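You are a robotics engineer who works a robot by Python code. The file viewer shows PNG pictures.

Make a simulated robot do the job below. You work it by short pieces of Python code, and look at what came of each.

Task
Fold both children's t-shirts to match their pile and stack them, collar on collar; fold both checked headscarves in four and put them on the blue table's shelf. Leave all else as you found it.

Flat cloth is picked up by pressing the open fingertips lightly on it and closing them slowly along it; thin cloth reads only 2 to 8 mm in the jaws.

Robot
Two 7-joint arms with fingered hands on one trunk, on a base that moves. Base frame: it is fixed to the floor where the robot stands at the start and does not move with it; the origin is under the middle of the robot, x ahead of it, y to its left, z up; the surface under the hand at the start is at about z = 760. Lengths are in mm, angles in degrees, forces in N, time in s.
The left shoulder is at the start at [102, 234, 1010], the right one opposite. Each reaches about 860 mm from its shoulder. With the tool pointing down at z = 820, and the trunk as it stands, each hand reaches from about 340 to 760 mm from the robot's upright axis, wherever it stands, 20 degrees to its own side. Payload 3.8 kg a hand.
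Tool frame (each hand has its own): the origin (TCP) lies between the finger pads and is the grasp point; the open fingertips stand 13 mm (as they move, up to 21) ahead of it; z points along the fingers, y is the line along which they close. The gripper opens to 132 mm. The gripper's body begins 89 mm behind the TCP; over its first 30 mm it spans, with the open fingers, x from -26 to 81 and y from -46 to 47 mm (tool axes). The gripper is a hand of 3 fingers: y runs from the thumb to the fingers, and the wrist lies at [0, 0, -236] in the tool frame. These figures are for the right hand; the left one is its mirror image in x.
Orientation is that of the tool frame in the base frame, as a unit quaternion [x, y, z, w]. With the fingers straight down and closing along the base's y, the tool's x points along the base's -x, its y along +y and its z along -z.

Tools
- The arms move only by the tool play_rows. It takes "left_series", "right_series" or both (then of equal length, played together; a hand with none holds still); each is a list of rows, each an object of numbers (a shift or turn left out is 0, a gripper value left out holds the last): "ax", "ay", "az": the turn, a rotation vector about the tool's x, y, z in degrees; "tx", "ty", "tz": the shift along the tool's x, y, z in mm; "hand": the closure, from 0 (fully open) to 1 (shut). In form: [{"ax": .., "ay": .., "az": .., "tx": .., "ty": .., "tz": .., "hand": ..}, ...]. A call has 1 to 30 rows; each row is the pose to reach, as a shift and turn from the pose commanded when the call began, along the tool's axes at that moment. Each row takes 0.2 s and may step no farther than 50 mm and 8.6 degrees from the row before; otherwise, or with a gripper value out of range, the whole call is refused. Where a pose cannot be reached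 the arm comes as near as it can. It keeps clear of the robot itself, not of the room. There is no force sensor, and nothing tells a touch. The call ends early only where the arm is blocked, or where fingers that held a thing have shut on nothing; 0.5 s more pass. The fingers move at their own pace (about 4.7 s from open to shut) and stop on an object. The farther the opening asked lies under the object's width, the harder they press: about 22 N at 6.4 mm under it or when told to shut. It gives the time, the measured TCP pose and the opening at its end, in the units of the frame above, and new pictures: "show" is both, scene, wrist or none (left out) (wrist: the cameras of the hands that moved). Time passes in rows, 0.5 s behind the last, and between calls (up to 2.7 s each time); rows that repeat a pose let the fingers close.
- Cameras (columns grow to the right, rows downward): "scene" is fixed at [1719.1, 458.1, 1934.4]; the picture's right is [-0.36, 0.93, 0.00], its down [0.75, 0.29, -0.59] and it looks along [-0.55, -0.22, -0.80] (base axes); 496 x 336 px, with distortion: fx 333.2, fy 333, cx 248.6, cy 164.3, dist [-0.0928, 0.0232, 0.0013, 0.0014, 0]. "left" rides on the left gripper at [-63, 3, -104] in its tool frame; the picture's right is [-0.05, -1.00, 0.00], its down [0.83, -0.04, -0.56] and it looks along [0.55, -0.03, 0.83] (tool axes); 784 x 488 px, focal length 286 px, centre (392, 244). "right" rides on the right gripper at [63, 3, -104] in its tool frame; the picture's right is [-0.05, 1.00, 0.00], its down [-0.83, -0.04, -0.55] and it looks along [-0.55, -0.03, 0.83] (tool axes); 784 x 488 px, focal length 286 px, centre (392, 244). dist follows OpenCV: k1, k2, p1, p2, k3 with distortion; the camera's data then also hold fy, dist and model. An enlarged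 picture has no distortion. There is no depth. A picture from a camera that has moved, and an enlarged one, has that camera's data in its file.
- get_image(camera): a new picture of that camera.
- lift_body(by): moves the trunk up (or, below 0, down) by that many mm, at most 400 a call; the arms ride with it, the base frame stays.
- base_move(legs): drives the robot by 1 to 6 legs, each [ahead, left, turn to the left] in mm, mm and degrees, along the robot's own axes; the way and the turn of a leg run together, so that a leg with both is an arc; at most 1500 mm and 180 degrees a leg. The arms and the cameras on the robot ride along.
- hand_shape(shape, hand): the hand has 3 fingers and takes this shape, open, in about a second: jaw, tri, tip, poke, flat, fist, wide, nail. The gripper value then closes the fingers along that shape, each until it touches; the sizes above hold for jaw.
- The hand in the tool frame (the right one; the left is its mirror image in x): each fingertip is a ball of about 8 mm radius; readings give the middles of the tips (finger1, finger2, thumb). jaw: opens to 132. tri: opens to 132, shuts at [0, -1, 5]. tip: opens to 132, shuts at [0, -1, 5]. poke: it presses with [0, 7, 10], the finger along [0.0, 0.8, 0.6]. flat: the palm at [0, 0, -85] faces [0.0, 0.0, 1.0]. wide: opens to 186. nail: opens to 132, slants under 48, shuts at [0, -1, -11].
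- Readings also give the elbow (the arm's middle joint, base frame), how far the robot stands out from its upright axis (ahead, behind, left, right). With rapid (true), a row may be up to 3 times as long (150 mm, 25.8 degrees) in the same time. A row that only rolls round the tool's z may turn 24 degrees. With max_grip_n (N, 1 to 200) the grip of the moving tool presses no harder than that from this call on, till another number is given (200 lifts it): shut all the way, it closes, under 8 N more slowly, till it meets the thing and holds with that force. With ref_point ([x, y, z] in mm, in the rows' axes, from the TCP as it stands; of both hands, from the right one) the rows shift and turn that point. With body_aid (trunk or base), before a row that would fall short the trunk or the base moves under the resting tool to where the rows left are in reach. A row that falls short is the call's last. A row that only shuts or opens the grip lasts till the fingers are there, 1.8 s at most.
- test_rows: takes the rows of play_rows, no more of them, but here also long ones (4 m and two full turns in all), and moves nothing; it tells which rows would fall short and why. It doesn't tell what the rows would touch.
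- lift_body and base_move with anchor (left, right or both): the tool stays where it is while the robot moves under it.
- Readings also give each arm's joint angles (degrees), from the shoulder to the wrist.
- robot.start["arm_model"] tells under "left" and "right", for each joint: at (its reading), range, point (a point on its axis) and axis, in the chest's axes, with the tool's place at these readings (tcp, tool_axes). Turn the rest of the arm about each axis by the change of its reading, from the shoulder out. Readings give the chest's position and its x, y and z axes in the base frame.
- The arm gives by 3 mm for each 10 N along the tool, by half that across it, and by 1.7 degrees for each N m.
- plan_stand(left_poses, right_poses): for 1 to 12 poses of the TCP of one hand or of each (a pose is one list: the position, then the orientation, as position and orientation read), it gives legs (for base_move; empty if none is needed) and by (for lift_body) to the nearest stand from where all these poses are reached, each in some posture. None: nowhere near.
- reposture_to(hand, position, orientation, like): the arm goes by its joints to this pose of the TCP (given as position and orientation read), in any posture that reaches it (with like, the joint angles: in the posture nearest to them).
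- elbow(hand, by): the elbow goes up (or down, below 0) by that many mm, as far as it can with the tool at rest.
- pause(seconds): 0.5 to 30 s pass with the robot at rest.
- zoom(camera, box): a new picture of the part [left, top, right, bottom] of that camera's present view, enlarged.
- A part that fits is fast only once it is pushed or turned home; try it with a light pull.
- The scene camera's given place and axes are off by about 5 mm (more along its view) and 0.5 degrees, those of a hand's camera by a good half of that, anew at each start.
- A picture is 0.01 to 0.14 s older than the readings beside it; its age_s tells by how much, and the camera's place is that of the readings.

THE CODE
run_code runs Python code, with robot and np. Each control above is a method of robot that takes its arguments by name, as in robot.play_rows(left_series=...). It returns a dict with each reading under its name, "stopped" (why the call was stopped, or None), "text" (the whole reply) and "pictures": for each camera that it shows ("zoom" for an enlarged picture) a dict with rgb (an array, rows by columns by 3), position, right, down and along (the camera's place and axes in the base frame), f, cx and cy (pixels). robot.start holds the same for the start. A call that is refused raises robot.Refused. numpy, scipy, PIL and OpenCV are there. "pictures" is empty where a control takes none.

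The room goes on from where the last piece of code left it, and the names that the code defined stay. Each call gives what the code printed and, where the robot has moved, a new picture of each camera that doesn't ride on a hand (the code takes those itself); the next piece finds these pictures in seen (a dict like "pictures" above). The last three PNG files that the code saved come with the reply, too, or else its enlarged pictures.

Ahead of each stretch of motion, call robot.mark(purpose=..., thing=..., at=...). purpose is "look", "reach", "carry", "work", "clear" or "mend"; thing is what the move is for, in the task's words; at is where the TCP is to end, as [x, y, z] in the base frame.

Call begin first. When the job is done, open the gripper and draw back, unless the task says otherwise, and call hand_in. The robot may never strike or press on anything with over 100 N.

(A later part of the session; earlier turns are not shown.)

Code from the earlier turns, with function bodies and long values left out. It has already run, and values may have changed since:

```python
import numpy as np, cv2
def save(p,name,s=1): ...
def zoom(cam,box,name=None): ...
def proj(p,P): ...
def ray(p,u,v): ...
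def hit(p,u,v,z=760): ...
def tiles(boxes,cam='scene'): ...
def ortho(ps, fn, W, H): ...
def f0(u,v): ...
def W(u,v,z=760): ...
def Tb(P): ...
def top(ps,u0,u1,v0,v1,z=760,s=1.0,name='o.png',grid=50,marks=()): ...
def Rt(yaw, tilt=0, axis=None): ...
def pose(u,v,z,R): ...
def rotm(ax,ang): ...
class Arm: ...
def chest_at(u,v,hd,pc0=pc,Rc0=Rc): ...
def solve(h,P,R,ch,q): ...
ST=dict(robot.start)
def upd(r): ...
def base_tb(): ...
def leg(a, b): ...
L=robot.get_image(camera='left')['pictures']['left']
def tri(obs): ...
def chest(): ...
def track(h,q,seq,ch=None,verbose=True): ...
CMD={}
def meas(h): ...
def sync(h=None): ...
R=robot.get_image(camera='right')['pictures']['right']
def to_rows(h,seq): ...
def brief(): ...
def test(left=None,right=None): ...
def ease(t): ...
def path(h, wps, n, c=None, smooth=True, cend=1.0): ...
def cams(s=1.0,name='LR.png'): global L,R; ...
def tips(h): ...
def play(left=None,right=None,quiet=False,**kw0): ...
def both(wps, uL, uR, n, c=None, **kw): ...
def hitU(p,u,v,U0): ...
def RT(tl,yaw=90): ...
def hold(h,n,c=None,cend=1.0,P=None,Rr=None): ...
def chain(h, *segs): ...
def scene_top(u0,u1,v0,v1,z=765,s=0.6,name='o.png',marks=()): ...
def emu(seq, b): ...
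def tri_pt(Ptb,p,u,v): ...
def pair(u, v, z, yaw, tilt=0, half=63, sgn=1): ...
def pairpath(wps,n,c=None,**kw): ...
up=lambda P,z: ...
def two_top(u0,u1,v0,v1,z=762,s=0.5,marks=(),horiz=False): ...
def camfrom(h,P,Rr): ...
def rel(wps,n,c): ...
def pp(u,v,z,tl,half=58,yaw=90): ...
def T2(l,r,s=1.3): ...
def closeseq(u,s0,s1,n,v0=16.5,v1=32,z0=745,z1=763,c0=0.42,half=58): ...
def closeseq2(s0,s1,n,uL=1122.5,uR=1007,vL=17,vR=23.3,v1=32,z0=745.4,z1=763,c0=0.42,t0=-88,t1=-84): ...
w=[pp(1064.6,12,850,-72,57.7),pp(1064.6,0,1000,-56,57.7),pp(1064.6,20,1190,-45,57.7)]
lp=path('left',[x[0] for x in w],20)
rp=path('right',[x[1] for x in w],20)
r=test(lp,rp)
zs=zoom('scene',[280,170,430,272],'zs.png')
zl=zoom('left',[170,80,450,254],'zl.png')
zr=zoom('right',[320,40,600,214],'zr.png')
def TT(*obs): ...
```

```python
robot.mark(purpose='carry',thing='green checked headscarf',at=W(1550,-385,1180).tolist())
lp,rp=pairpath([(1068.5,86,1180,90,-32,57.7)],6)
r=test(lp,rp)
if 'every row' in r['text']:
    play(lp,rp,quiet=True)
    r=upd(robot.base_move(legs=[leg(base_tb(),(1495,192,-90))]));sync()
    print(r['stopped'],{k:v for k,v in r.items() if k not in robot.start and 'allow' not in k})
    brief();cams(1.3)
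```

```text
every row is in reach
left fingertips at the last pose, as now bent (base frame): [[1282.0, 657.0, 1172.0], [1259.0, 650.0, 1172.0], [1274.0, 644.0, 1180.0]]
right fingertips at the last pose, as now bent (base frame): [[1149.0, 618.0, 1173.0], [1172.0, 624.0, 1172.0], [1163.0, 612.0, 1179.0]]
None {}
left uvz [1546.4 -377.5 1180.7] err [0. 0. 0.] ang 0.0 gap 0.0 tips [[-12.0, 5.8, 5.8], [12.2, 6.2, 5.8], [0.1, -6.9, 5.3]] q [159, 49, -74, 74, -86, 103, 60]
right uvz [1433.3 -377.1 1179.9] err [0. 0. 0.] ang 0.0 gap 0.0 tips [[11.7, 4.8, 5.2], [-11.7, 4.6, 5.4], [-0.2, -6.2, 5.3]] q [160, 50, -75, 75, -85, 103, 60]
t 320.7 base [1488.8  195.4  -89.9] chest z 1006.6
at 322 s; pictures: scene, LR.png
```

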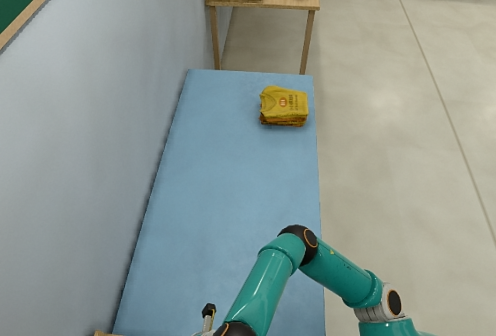

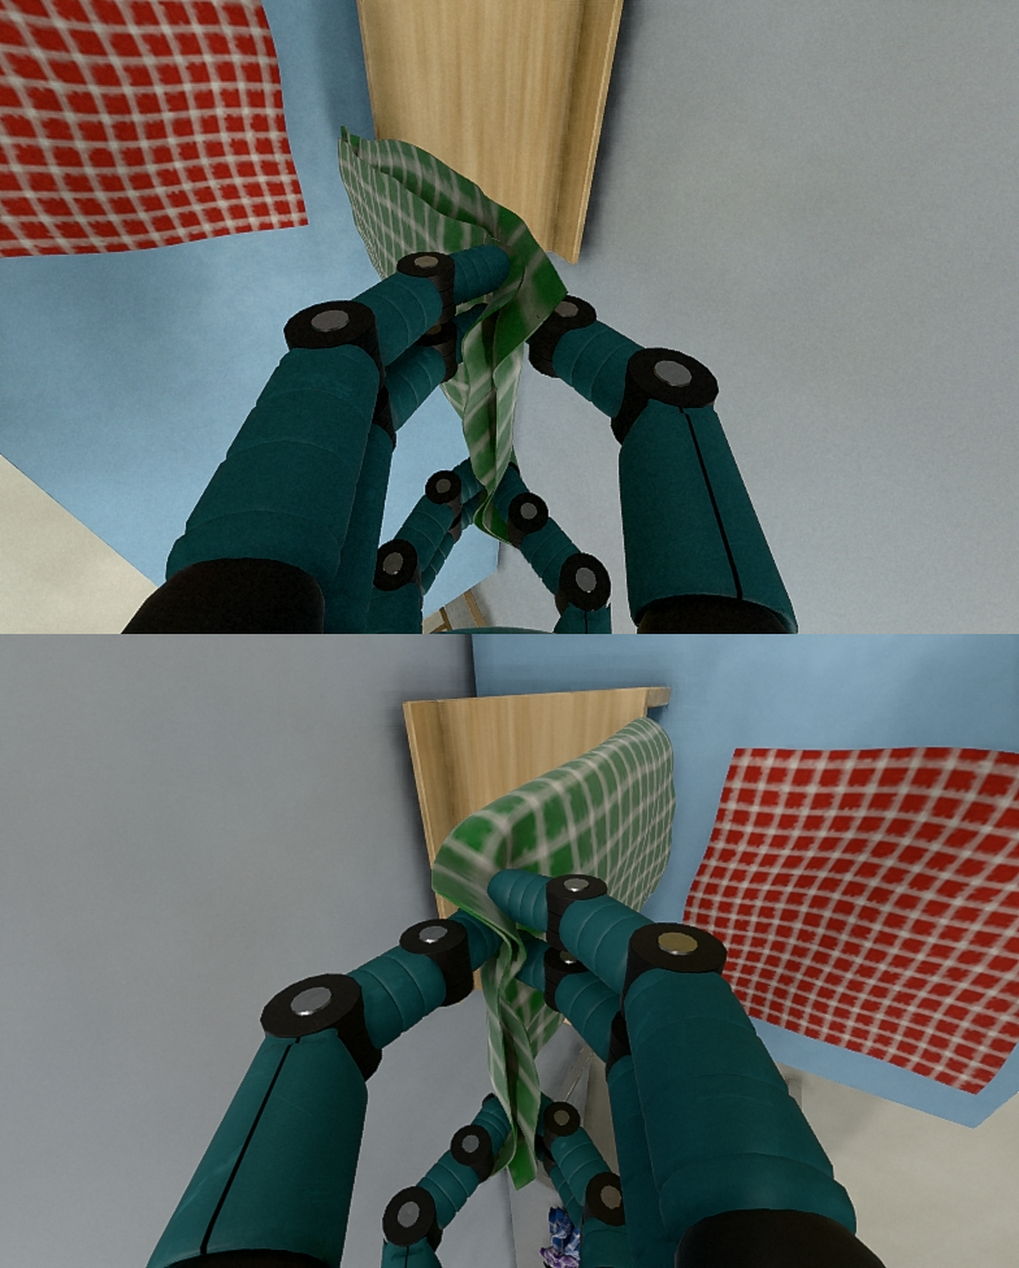

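```python
za=zoom('right',[290,20,540,176],'za.png');zb=zoom('left',[240,60,490,216],'zb.png')
print('lip corner',T2((578,263),(404,703)))
print('red corner',T2((308,226),(736,748)),Tb(hit(L,308/1.3,226/1.3,762)),Tb(hit(R,736/1.3,(748-634.4)/1.3,762)))
```

```text
lip corner (array([1367.2, -690.4,  894.9]), [1.0, 1.0])
red corner (array([1424.9, -352.9,  747. ]), [1.9, 1.9]) [1430.32730483 -350.06717299  762.        ] [1423.31703778 -353.77636485  762.        ]
at 322 s; pictures: za.png, zb.png
```

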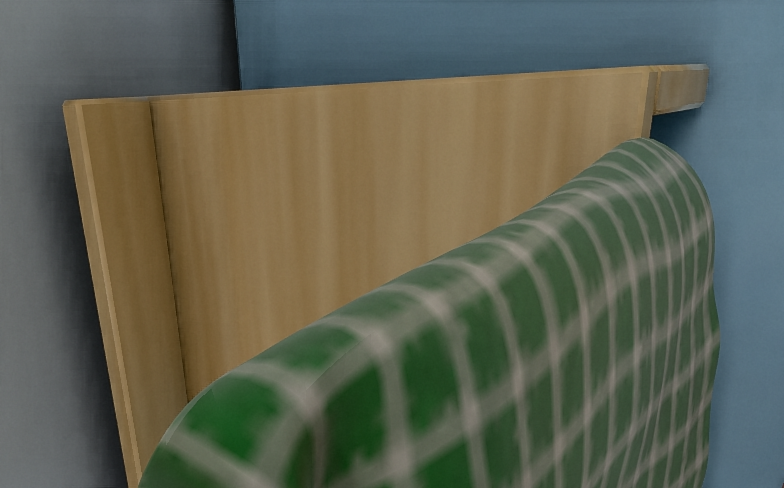

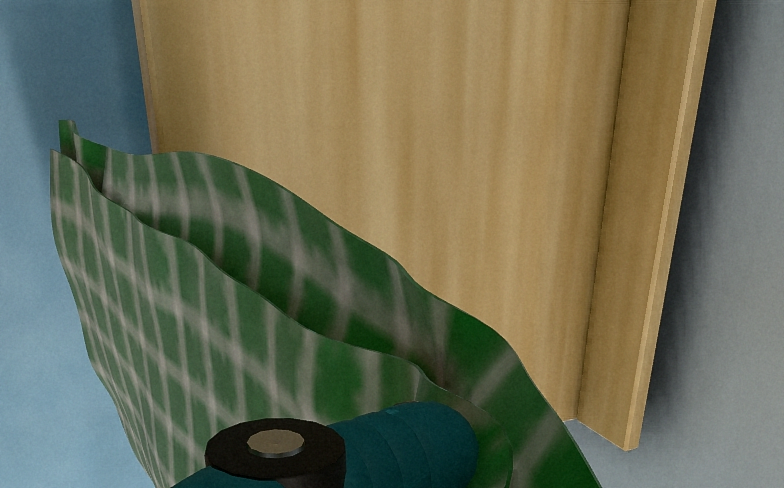

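```python
np.set_printoptions(suppress=True,precision=1)
foot=Tb(hit(za,708,66,760));foot2=Tb(hit(za,705,106,760));print('foot',foot,foot2)
for z in (830,840,850,860):
    print(z,'front corner',Tb(hit(za,646,68,z)),'back inner',Tb(hit(za,151,98,z)),'L back inner',Tb(hit(zb,578,418,z)),'L front',Tb(hit(zb,143,0,z)),Tb(hit(zb,160,150,z)))
print('inner corner',TT((za,151,98),(zb,578,418)))
print('lip top inner',TT((za,76,102),(zb,626,450)))
print('table back edge',Tb(hit(za,237,40,760)))
# red scarf corners
for nm,p,uv in (('R far +U',R,(978/1.3,(1093-634.4)/1.3)),('table corner',R,(978/1.3,(1128-634.4)/1.3))): print(nm,Tb(hit(p,*uv,762)))
print('cloth bottoms: L',[Tb(hit(zb,60,121,z)) for z in (850,860,870)],'R',[Tb(hit(za,640,138,z)) for z in (850,860,870)])
```

```text
foot [1367.5 -430.3  760. ] [1382.4 -428.9  760. ]
830 front corner [1367.3 -438.6  830. ] back inner [1367.1 -694.8  830. ] L back inner [1360.5 -690.9  830. ] L front [1592.  -433.7  830. ] [1536.4 -432.8  830. ]
840 front corner [1367.3 -435.8  840. ] back inner [1367.2 -686.2  840. ] L back inner [1366.2 -682.4  840. ] L front [1592.4 -431.1  840. ] [1538.  -430.2  840. ]
850 front corner [1367.4 -433.1  850. ] back inner [1367.2 -677.6  850. ] L back inner [1371.9 -673.9  850. ] L front [1592.8 -428.5  850. ] [1539.7 -427.6  850. ]
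860 front corner [1367.4 -430.4  860. ] back inner [1367.3 -669.   860. ] L back inner [1377.6 -665.4  860. ] L front [1593.2 -425.9  860. ] [1541.4 -425.   860. ]
inner corner (array([1367.2, -681.9,  842.8]), [1.5, 1.5])
lip top inner (array([1367.4, -680.6,  895.9]), [2.7, 2.7])
table back edge [1342.4 -686.9  760. ]
R far +U [1774.3  -12.7  762. ]
table corner [1826.4   11.4  762. ]
cloth bottoms: L [array([1551.3, -390.4,  850. ]), array([1552.7, -388.7,  860. ]), array([1554.1, -387. ,  870. ])] R [array([1389.7, -432. ,  850. ]), array([1389.3, -429.3,  860. ]), array([1388.8, -426.6,  870. ])]
at 322 s; pictures: none, as the robot has not moved
```

```python
robot.mark(purpose='work',thing='green checked headscarf (second fold, laid on the shelf)',at=W(1550,-550,1118).tolist())
lp,rp=pairpath([(1492,-385,1148,90,-32,57),(1494,-450,1138,90,-38,57),(1496,-550,1118,90,-46,57)],14)
r=test(lp,rp)
if 'every row' in r['text']:
    play(lp,rp);cams(1.3)
```

```text
every row is in reach
left fingertips at the last pose, as now bent (base frame): [[1874.0, 169.0, 1110.0], [1851.0, 162.0, 1110.0], [1865.0, 158.0, 1120.0]]
right fingertips at the last pose, as now bent (base frame): [[1742.0, 130.0, 1111.0], [1765.0, 136.0, 1111.0], [1756.0, 126.0, 1119.0]]
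left uvz [1552.5 -549.8 1118. ] err [-0.5  0.2  0. ] ang 0.3 gap 0.0 tips [[-12.0, 5.8, 5.8], [12.2, 6.2, 5.8], [0.1, -6.9, 5.3]] q [147, 42, -79, 59, -105, 80, 49]
right uvz [1439.5 -549.5 1118.9] err [0.5 0.5 0.9] ang 0.2 gap 0.0 tips [[11.7, 4.8, 5.2], [-11.7, 4.6, 5.4], [-0.2, -6.2, 5.3]] q [148, 42, -80, 58, -104, 79, 50]
t 324.9 base [1488.9  195.3  -89.9] chest z 1006.7
at 325 s; pictures: scene, LR.png
```

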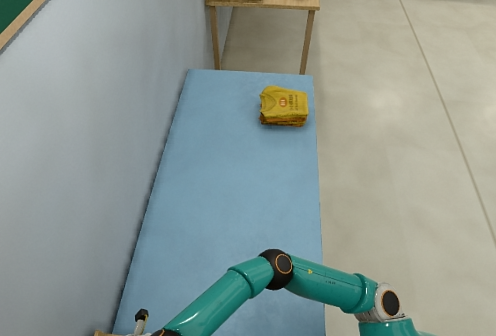

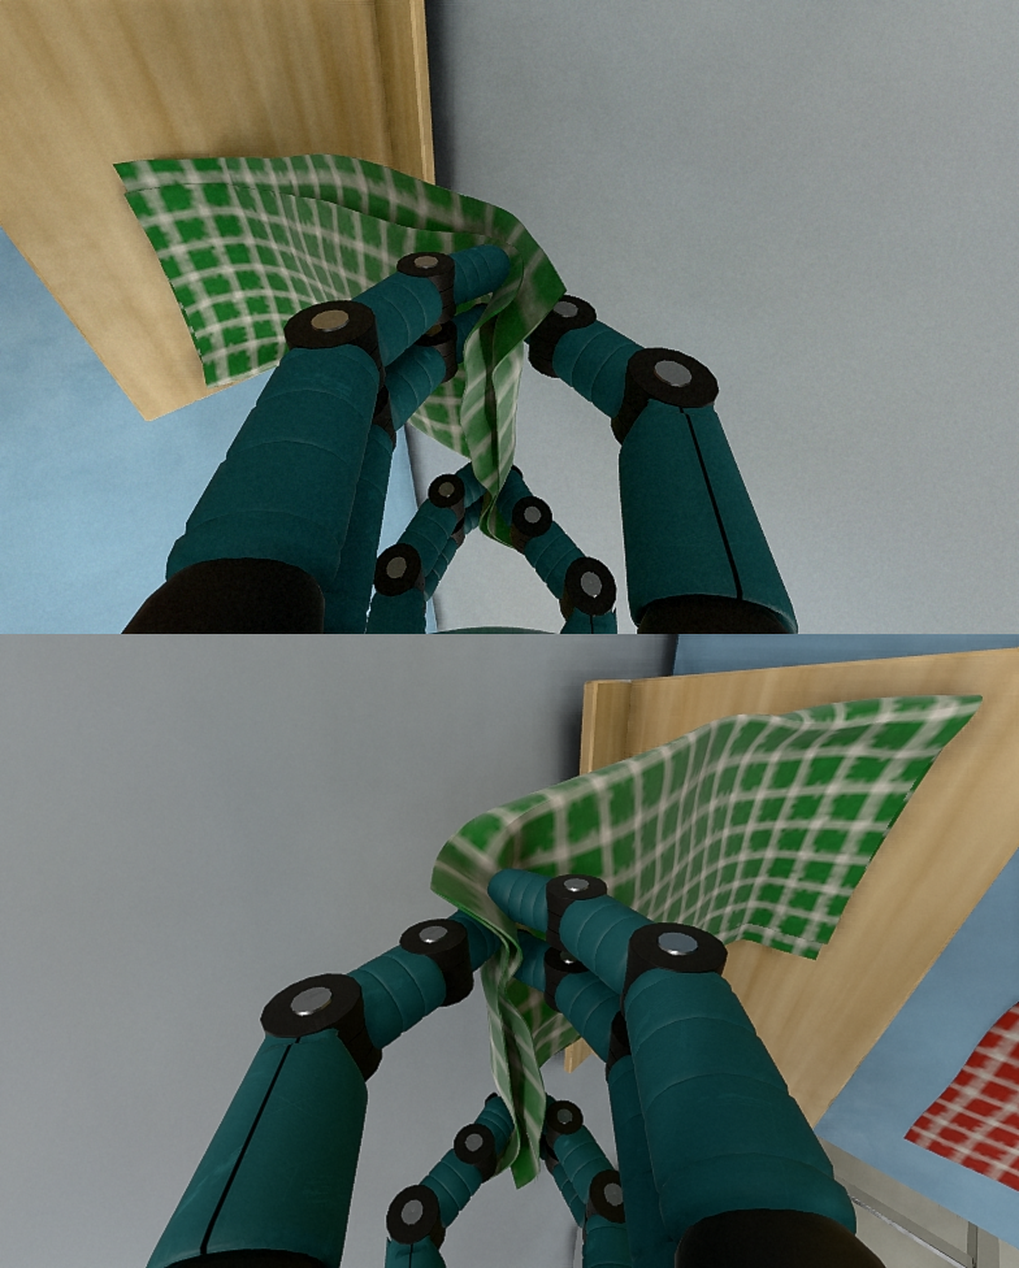

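```python
print('open',T2((113,164),(817,959)),'fold',T2((206,386),(982,697)))
two_top(1340,1640,-720,-400,z=848,s=0.6,horiz=True)
```

```text
open (array([1555.8, -482.1,  853. ]), [1.5, 1.5]) fold (array([1385.8, -470. ,  860.8]), [1.4, 1.4])
at 325 s; pictures: o.png
```

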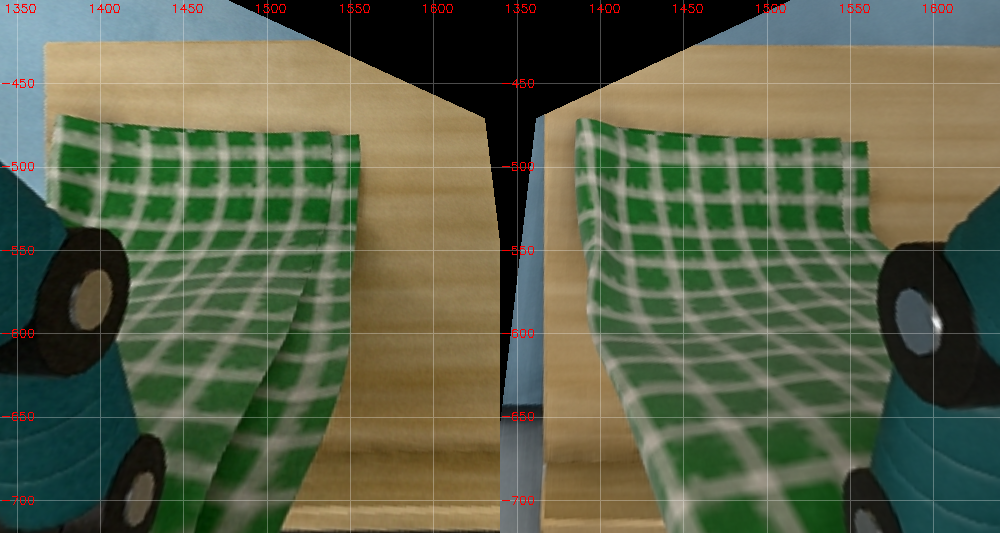

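```python
robot.mark(purpose='work',thing='green checked headscarf (second fold, laid on the shelf)',at=W(1545,-520,910).tolist())
w=[(1490,-595,1060,90,-48,57),(1486,-618,1000,90,-50,57),(1484,-595,965,90,-48,57),(1482,-555,938,90,-46,57),(1481,-522,912,90,-45,57)]
lp,rp=pairpath(w,22)
r=test(lp,rp)
if 'every row' in r['text']:
    play(lp,rp);cams(1.3)
```

```text
every row is in reach
left fingertips at the last pose, as now bent (base frame): [[1851.0, 192.0, 904.0], [1828.0, 185.0, 904.0], [1842.0, 180.0, 914.0]]
right fingertips at the last pose, as now bent (base frame): [[1720.0, 153.0, 905.0], [1743.0, 159.0, 905.0], [1733.0, 149.0, 913.0]]
left uvz [1537.1 -522.   912.1] err [-0.9 -0.   0.1] ang 0.3 gap 0.0 tips [[-12.0, 5.8, 5.8], [12.2, 6.2, 5.8], [0.1, -6.9, 5.3]] q [132, 48, -87, 87, -119, 70, 76]
right uvz [1423.9 -522.   912. ] err [-0.1  0.   0. ] ang 0.2 gap 0.0 tips [[11.7, 4.8, 5.2], [-11.7, 4.6, 5.4], [-0.2, -6.2, 5.3]] q [132, 52, -88, 90, -118, 69, 76]
t 330.2 base [1488.9  195.3  -89.9] chest z 1007.6
at 330 s; pictures: scene, LR.png
```

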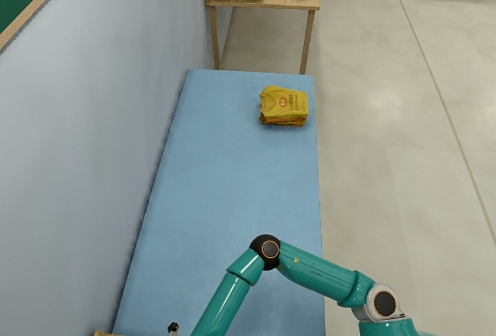

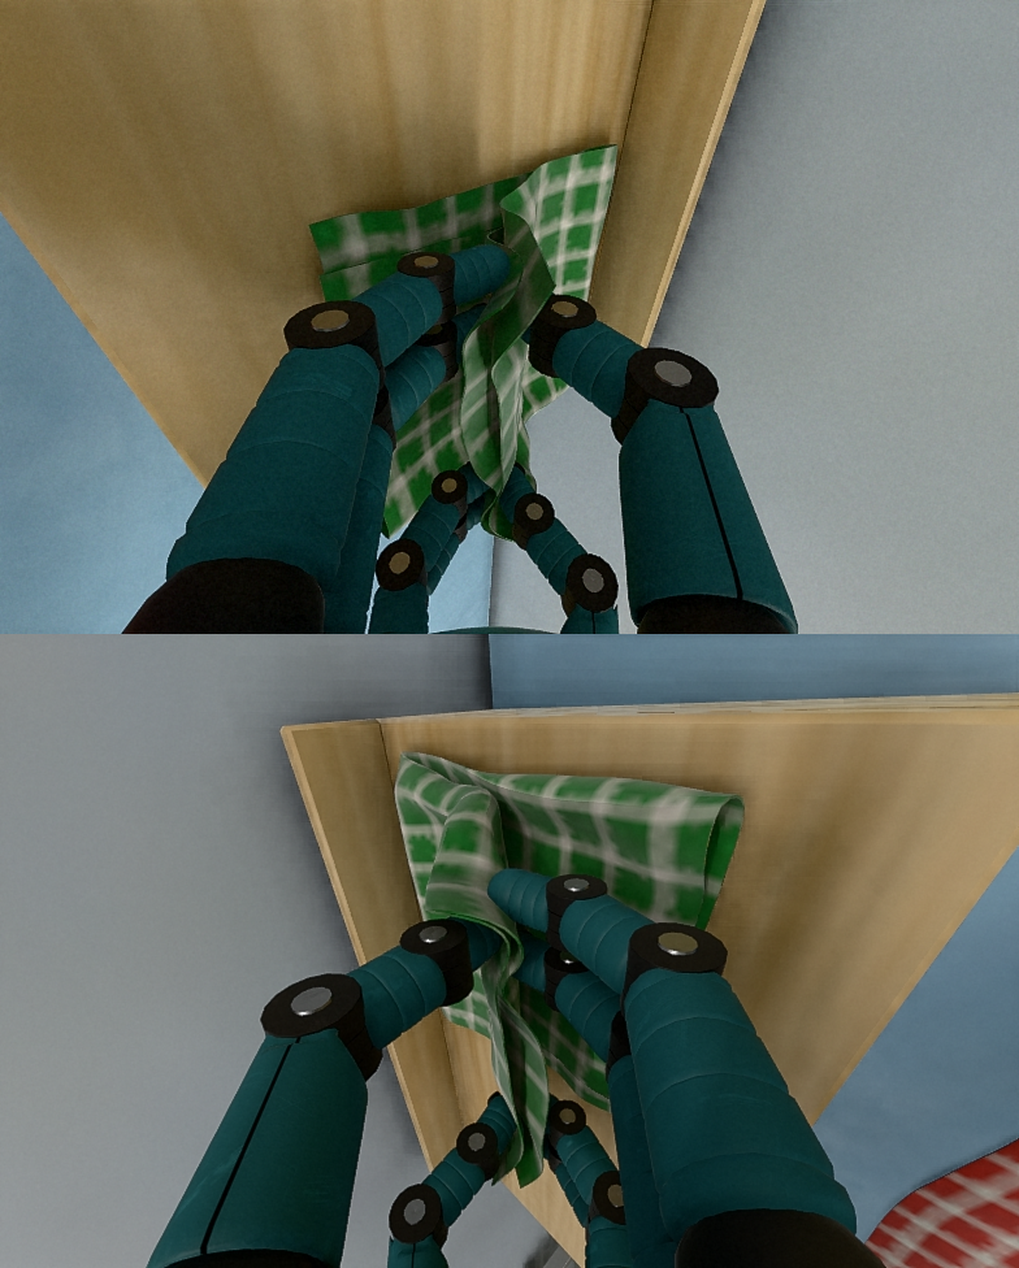

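```python
print('lower open',T2((309,224),(609,1109)),Tb(hit(L,309/1.3,224/1.3,851)))
print('lower fold',T2((388,538),(740,800)))
print('held open upper',T2((554,286),(494,1183)))
print('held fold',T2((508,540),(424,915)))
print('loop open',T2((616,145),(447,1017)),'loop fold',T2((568,385),(402,753)))
two_top(1340,1640,-720,-400,z=852,s=0.6,horiz=True)
zl=zoom('left',[200,80,520,430],'zl.png');zr=zoom('right',[280,70,600,440],'zr.png')
```

```text
lower open (array([1553.8, -493.2,  858.8]), [8.7, 8.7]) [1552.6 -486.4  851. ]
lower fold (array([1383.8, -477.6,  872.8]), [1.5, 1.5])
held open upper (array([1552.1, -519. ,  932.5]), [0.8, 0.8])
held fold (array([1406.2, -521.2,  932.3]), [7.4, 7.4])
loop open (array([1568.2, -643.9,  870.4]), [0.1, 0.1]) loop fold (array([1380.8, -650.1,  864.4]), [1.2, 1.2])
at 330 s; pictures: o.png, zl.png, zr.png
```

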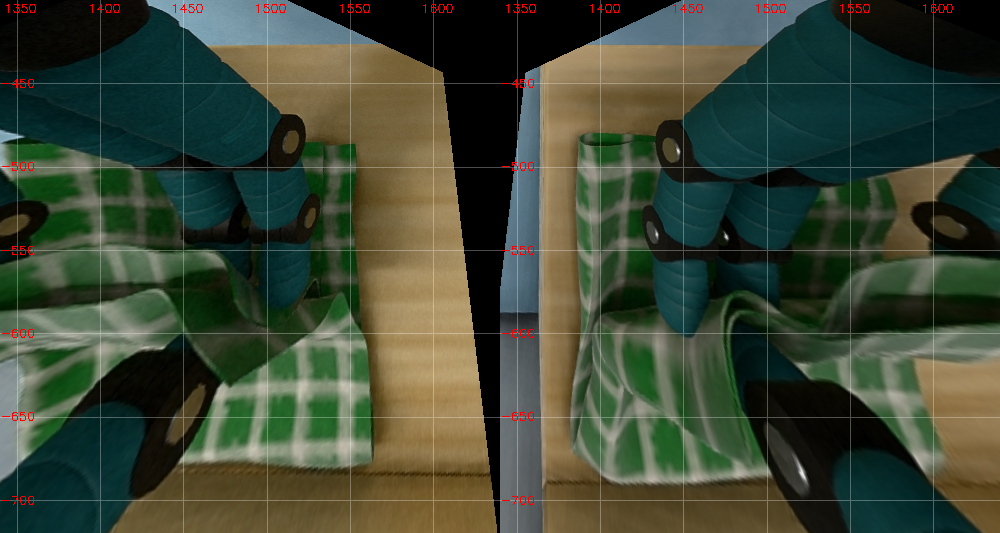

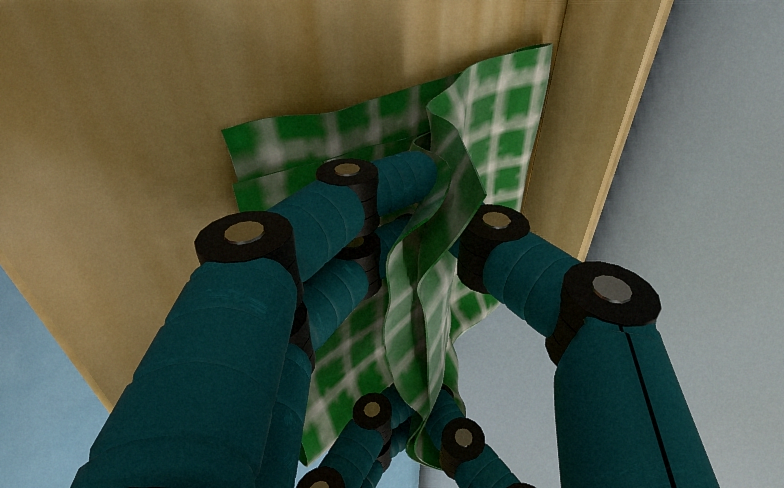

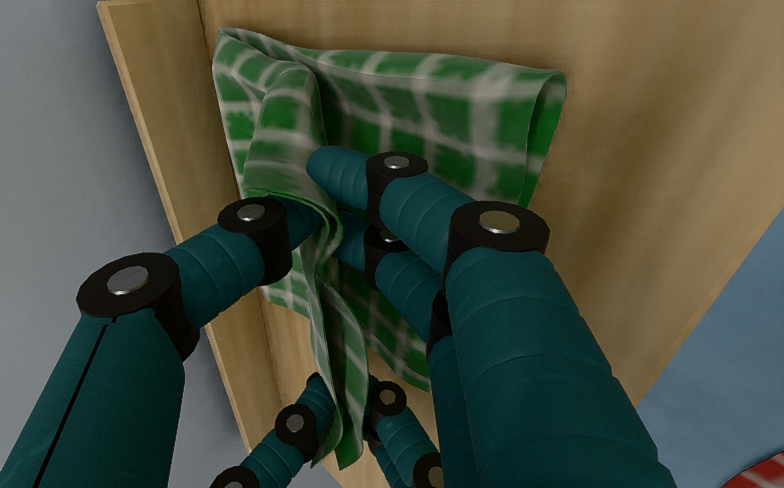

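```python
lp,rp=pairpath([(1475,-505,884,90,-45,57.5)],6)
play(lp,rp);cams(1.3)
two_top(1340,1640,-720,-400,z=856,s=0.6,horiz=True)
```

```text
left uvz [1532.4 -505.1  884.4] err [-0.1 -0.1  0.4] ang 0.4 gap 0.0 tips [[-12.0, 5.8, 5.8], [12.2, 6.2, 5.8], [0.1, -6.9, 5.3]] q [130, 48, -88, 92, -122, 71, 81]
right uvz [1418.4 -504.2  884.4] err [0.9 0.8 0.4] ang 0.4 gap 0.0 tips [[11.7, 4.8, 5.2], [-11.7, 4.6, 5.4], [-0.2, -6.2, 5.3]] q [130, 53, -89, 96, -122, 69, 81]
t 332.0 base [1488.9  195.3  -89.9] chest z 1007.6
at 332 s; pictures: scene, LR.png, o.png
```

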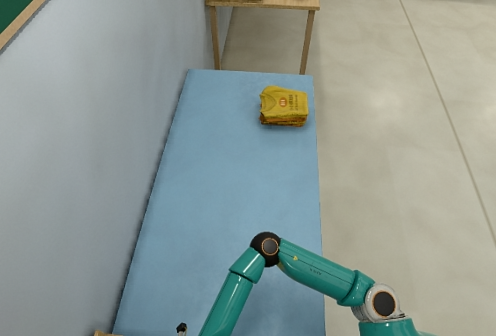

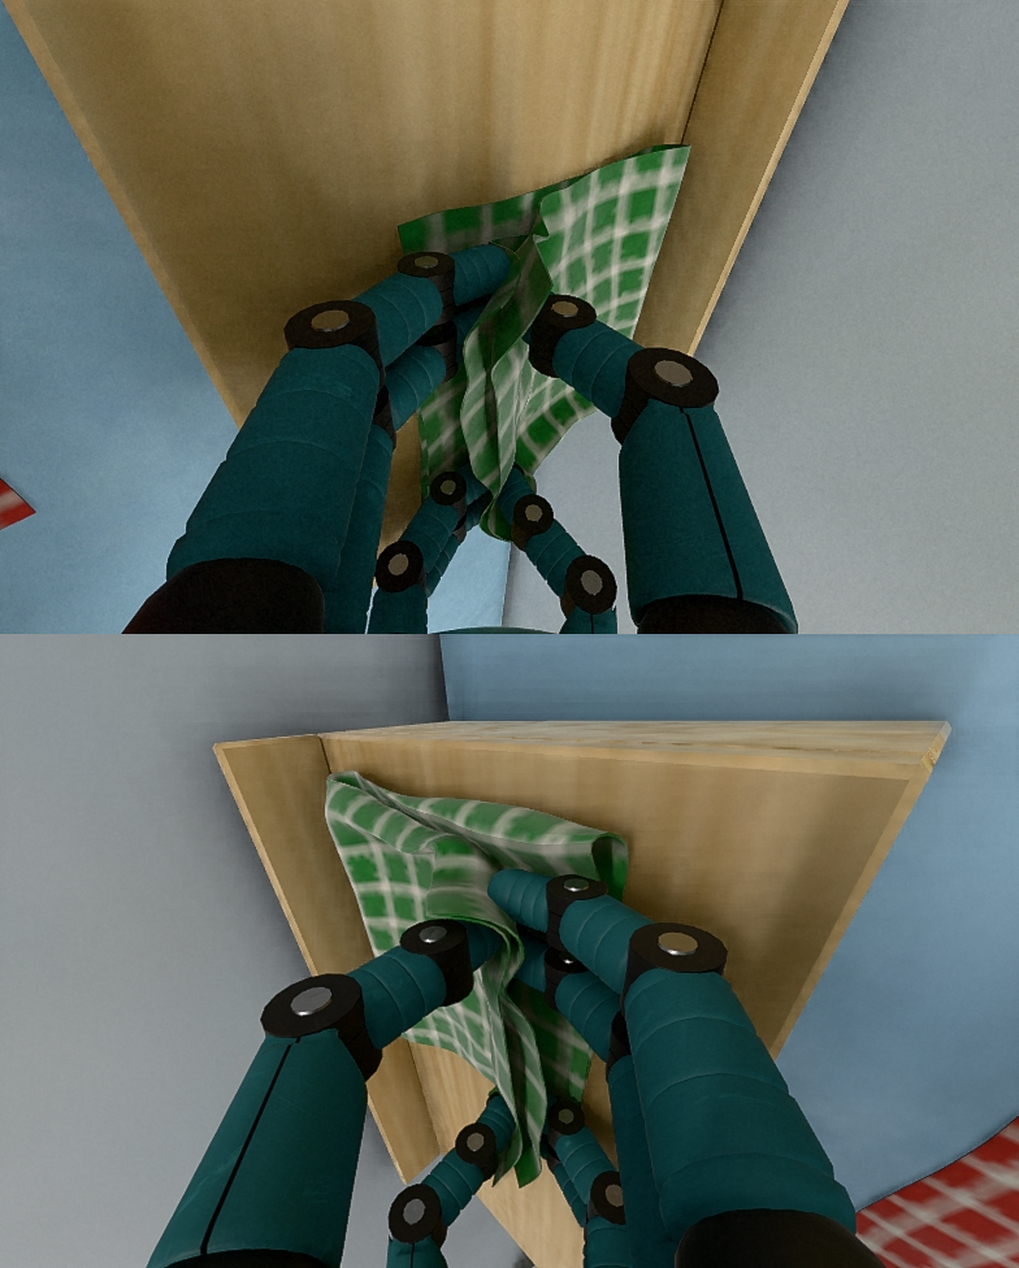

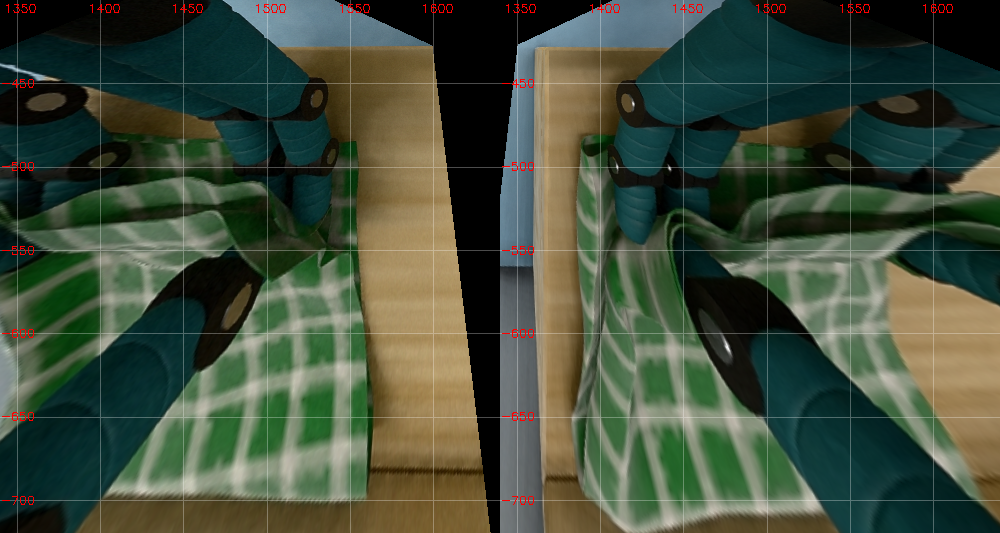

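```python
robot.mark(purpose='clear',thing='green checked headscarf',at=W(1535,-400,960).tolist())
def two(wps): 
    ps=[pair(*w) for w in wps];return [p_[0] for p_ in ps],[p_[1] for p_ in ps]
a1,b1=two([(1475,-505,891,90,-45,58.5)])
a2,b2=two([(1475,-465,899,90,-45,59),(1476,-425,925,90,-40,60),(1478,-400,965,90,-30,62)])
lp=chain('left',(a1,7,0.78,dict(smooth=False)),(a2,13,0.68));rp=chain('right',(b1,7,0.78,dict(smooth=False)),(b2,13,0.68))
r=test(lp,rp)
if 'every row' in r['text']:
    play(lp,rp);cams(1.3)
    two_top(1340,1640,-720,-400,z=862,s=0.6,horiz=True)
```

```text
every row is in reach
left fingertips at the last pose, as now bent (base frame): [[1818.0, 311.0, 957.0], [1795.0, 304.0, 957.0], [1809.0, 297.0, 964.0]]
right fingertips at the last pose, as now bent (base frame): [[1676.0, 269.0, 959.0], [1700.0, 275.0, 958.0], [1691.0, 263.0, 964.0]]
left uvz [1540.1 -399.8  965. ] err [0.1 0.2 0. ] ang 0.2 gap 40.7 tips [[-11.8, 29.3, 4.9], [12.2, 29.4, 4.8], [-0.1, -30.2, 3.7]] q [140, 54, -80, 100, -97, 86, 77]
right uvz [1416.1 -399.5  965. ] err [0.1 0.5 0. ] ang 0.2 gap 41.4 tips [[12.1, 29.3, 5.6], [-12.4, 29.1, 5.1], [0.3, -30.1, 4.4]] q [140, 59, -81, 103, -96, 85, 76]
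t 337.3 base [1488.9  195.3  -89.9] chest z 1006.4
at 337 s; pictures: scene, LR.png, o.png
```

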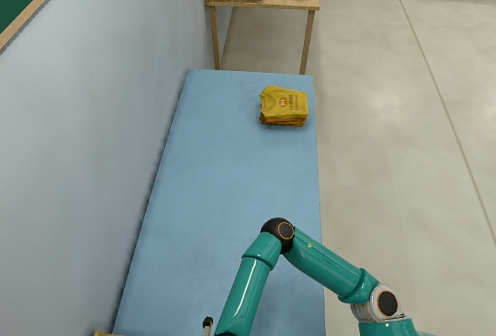

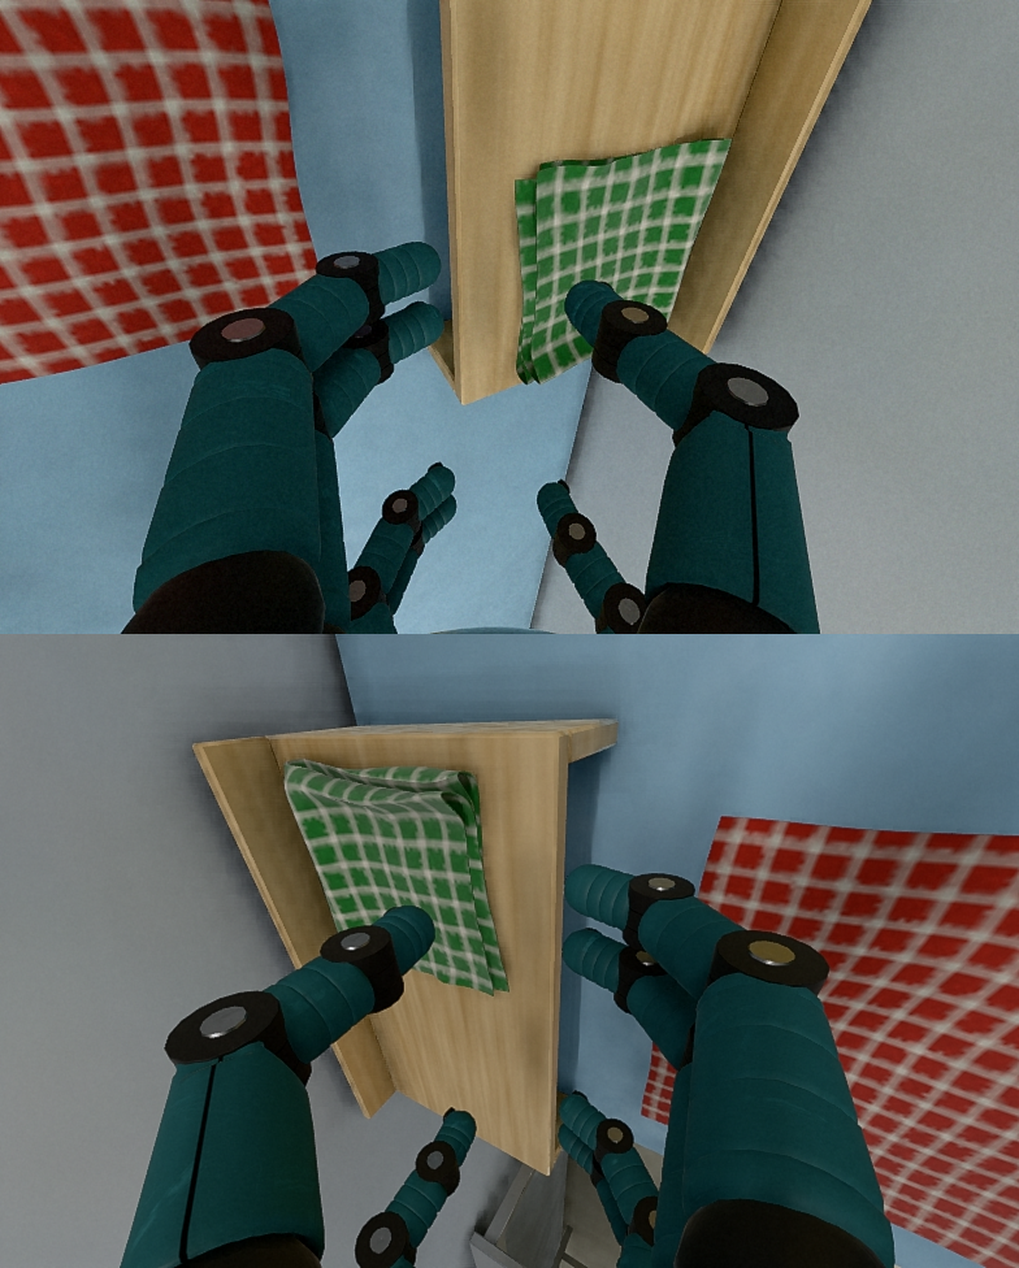

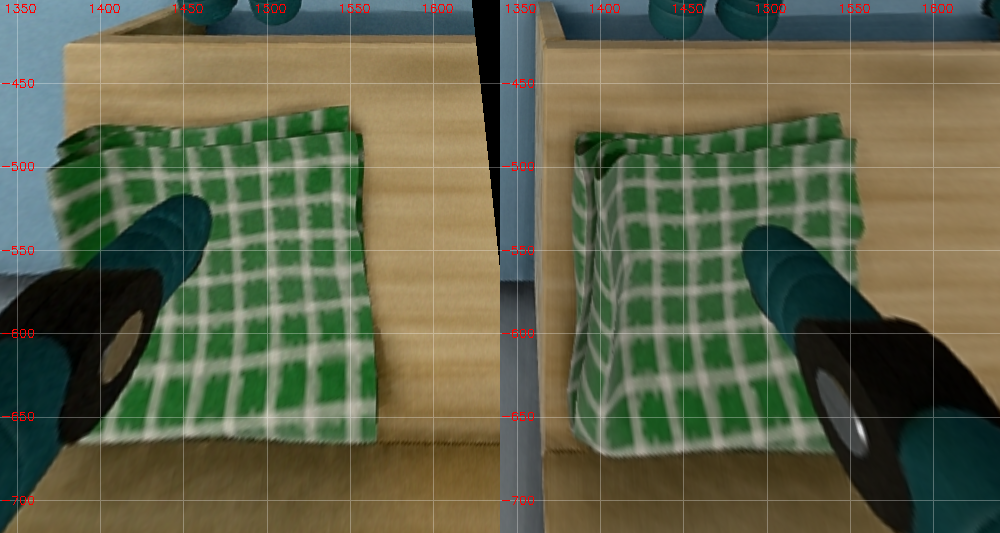

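```python
two_top(1380,1840,-400,40,z=762,s=0.8,horiz=True)
def ride(h,b):
    b0=base_tb();Rz=rotm([0,0,1],np.radians(b[2]-b0[2]));P,Rr=CMD[h]
    return W(b[0],b[1],0)+Rz@(P-W(b0[0],b0[1],0)),Rz@Rr
def try_stand(b,segsL,segsR):
    sv=dict(CMD)
    for h in('left','right'): CMD[h]=ride(h,b)
    st={h:Tb(CMD[h][0]).round() for h in CMD}
    lp=chain('left',*segsL);rp=chain('right',*segsR)
    CMD.update(sv)
    lp=emu(lp,b);rp=emu(rp,b)
    r=robot.test_rows(left_series=to_rows('left',lp),right_series=to_rows('right',rp))
    print(b,st,len(lp),r['text'].split('left fingertips')[0][:600])
def RU(tl,yaw=180): return Rt(yaw,tl,(0,1))
print(Tb(W(0,0,0)+RU(20)[:,2]*100),Tb(W(0,0,0)+RU(20)[:,1]*100))
def segs(u,v0,v1,tl=20):
    return [([(W(u,v0,830),RU(0))],10,None,dict(smooth=False)),([(W(u,v0,775),RU(0))],2,None),([(W(1365,v1,795),RU(0))],3,None),
            ([(W(1480,v1,880),RU(tl/2))],4,None),([(W(1600,v1,790),RU(tl))],4,None),([(W(1660,v1,860),RU(tl))],3,None)]
for b in [(1470,365,-70),(1480,370,-80),(1490,350,-90),(1440,380,-60),(1500,380,-70)]:
    try_stand(b,segs(1468,-46,14),segs(1458,-324,-264))
```

```text
[-34.2  -0.  -94. ] [-94.   -0.   34.2]
(1470, 365, -70) {'left': array([1721., -177.,  965.]), 'right': array([1604., -220.,  965.])} 26 right hand would fall short: row 25, 26 (row 25: the arm is stretched; short by 13.0 mm and 0.0 degrees; no clear posture reaches the last pose from here; it does with the base 71.0 mm ahead and 71.0 to the left; it does with the tool turned by [-2.0, -30.0, 0.0] degrees about the base axes; with body_aid the robot looks for a place from which the rows are in reach)

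(1480, 370, -80) {'left': array([1633., -208.,  965.]), 'right': array([1511., -229.,  965.])} 26 right hand would fall short: row 23, 24, 25, 26 (row 23: the arm is stretched; short by 27.0 mm and 2.0 degrees; no clear posture reaches the last pose from here; it does with the base 200.0 mm ahead and 0.0 to the left and the trunk moved by 150.0; with body_aid the robot looks for a place from which the rows are in reach)

(1490, 350, -90) {'left': array([1540., -245.,  965.]), 'right': array([1416., -245.,  965.])} 26 left hand would fall short: row 15, 16, 17, 18, 19, 20, 21, 22, 23, 24, 25 (row 15: joint 1, 7 at its end (1 is at the shoulder); short by 36.0 mm and 0.0 degrees; another posture of the arm reaches the last pose; with body_aid the robot looks for a place from which the rows are in reach)
right hand would fall short: row 21, 22, 23, 24, 25, 26 (row 21: the arm would meet the other arm; short by 8.0 mm and 1.0 degrees; no clear posture reaches the last pose from here; it does with the base 141.0 mm ahead and 141.0 to the left and the trunk moved by 150.0; with body_aid the robot looks for a pla
(1440, 380, -60) {'left': array([1781., -111.,  965.]), 'right': array([1674., -172.,  965.])} 26 right hand would fall short: row 26 (row 26: the arm is stretched; short by 16.0 mm and 0.0 degrees; no clear posture reaches the last pose from here; it does with the base 100.0 mm ahead and 0.0 to the left; it does with the tool turned by [-12.0, -8.0, 4.0] degrees about the base axes; with body_aid the robot looks for a place from which the rows are in reach)

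(1500, 380, -70) {'left': array([1751., -162.,  965.]), 'right': array([1634., -205.,  965.])} 26 right hand would fall short: row 26 (row 26: the arm is stretched; short by 22.0 mm and 0.0 degrees; no clear posture reaches the last pose from here; it does with the base 71.0 mm ahead and 71.0 to the left; it does with the tool turned by [-11.0, -10.0, 4.0] degrees about the base axes; with body_aid the robot looks for a place from which the rows are in reach)
at 337 s; pictures: scene, o.png
```

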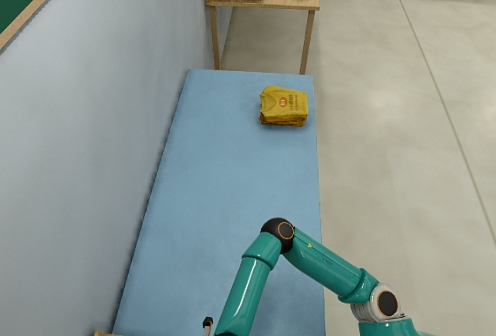

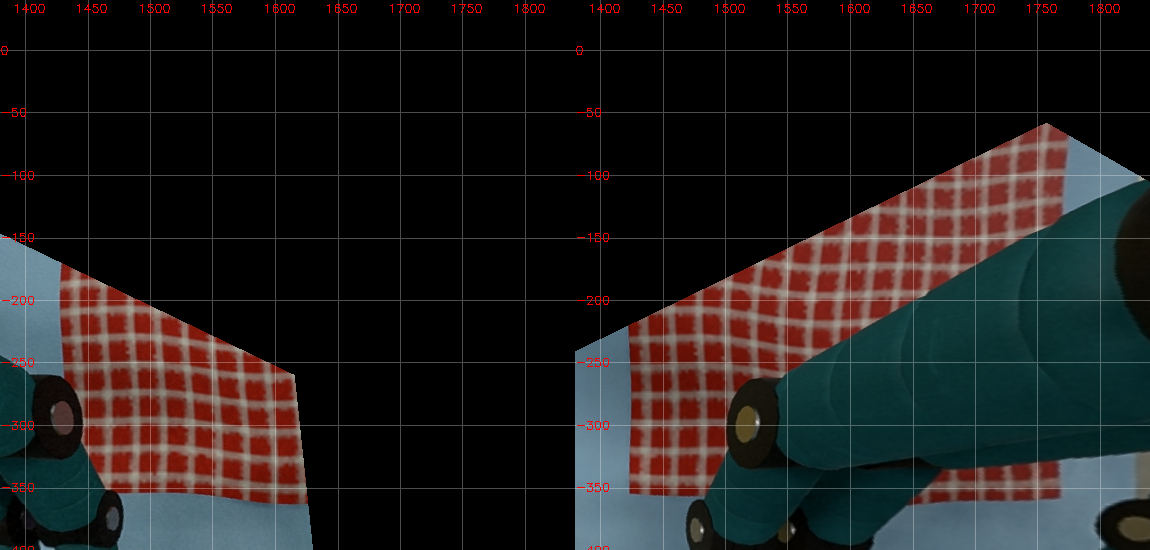

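```python
z1=zoom('right',[300,330,560,488],'z1.png')
print(ST['left_elbow'],Tb(ST['left_elbow']),ST['stands out'])
for uv in [(474/1.3,(1240-634.4)/1.3),(549/1.3,(1174-634.4)/1.3)]:
    print([Tb(hit(R,*uv,z)).round() for z in (850,760,600,400)])
```

```text
[2016.9, 591.1, 1141.1] [1823.2 -186.7 1141.1] [630.0, 290.0, 390.0, 410.0]
[array([2273., -603.,  850.]), array([2683., -718.,  760.]), array([3411., -922.,  600.]), array([ 4321., -1177.,   400.])]
[array([1825., -436.,  850.]), array([2035., -476.,  760.]), array([2409., -548.,  600.]), array([2876., -638.,  400.])]
at 337 s; pictures: z1.png
```

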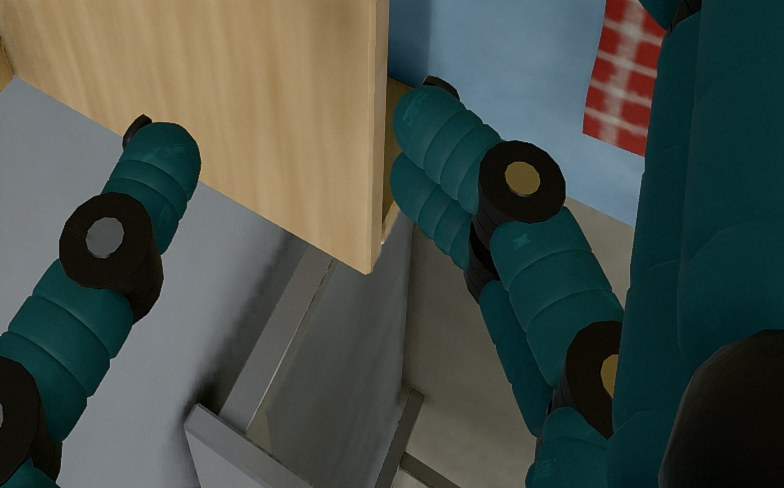

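```python
def segs(u,v0,v1,tl=15):
    return [([(W(u,v0,830),RU(0))],12,None,dict(smooth=False)),([(W(u,v0,775),RU(0))],2,None),([(W(1365,v1,795),RU(0))],3,None),
            ([(W(1480,v1,880),RU(tl/2))],4,None),([(W(1600,v1,790),RU(tl))],4,None),([(W(1645,v1+5,830),RU(tl))],3,None)]
try_stand((1455,376,-62),segs(1468,-46,14),segs(1458,-324,-264))
robot.mark(purpose='reach',thing='red checked headscarf (side edge)',at=W(1468,-46,775).tolist())
r=upd(robot.base_move(legs=[leg(base_tb(),(1455,376,-62))]));sync()
print(r['stopped'],{k:v for k,v in r.items() if k not in robot.start and 'allow' not in k})
brief();cams(1.3);two_top(1380,1840,-400,40,z=762,s=0.8,horiz=True)
```

```text
(1455, 376, -62) {'left': array([1779., -126.,  965.]), 'right': array([1669., -184.,  965.])} 28 every row is in reach

None {}
left uvz [1776.9 -125.9  965.3] err [0. 0. 0.] ang 0.0 gap 40.7 tips [[-11.8, 29.3, 4.9], [12.2, 29.4, 4.8], [-0.1, -30.2, 3.7]] q [140, 54, -80, 100, -96, 86, 77]
right uvz [1667.3 -183.2  965.1] err [0. 0. 0.] ang 0.0 gap 41.4 tips [[12.1, 29.3, 5.6], [-12.4, 29.1, 5.1], [0.3, -30.1, 4.4]] q [140, 59, -81, 103, -96, 85, 76]
t 339.4 base [1453.3  375.2  -61.9] chest z 1006.5
at 339 s; pictures: scene, LR.png, o.png
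```

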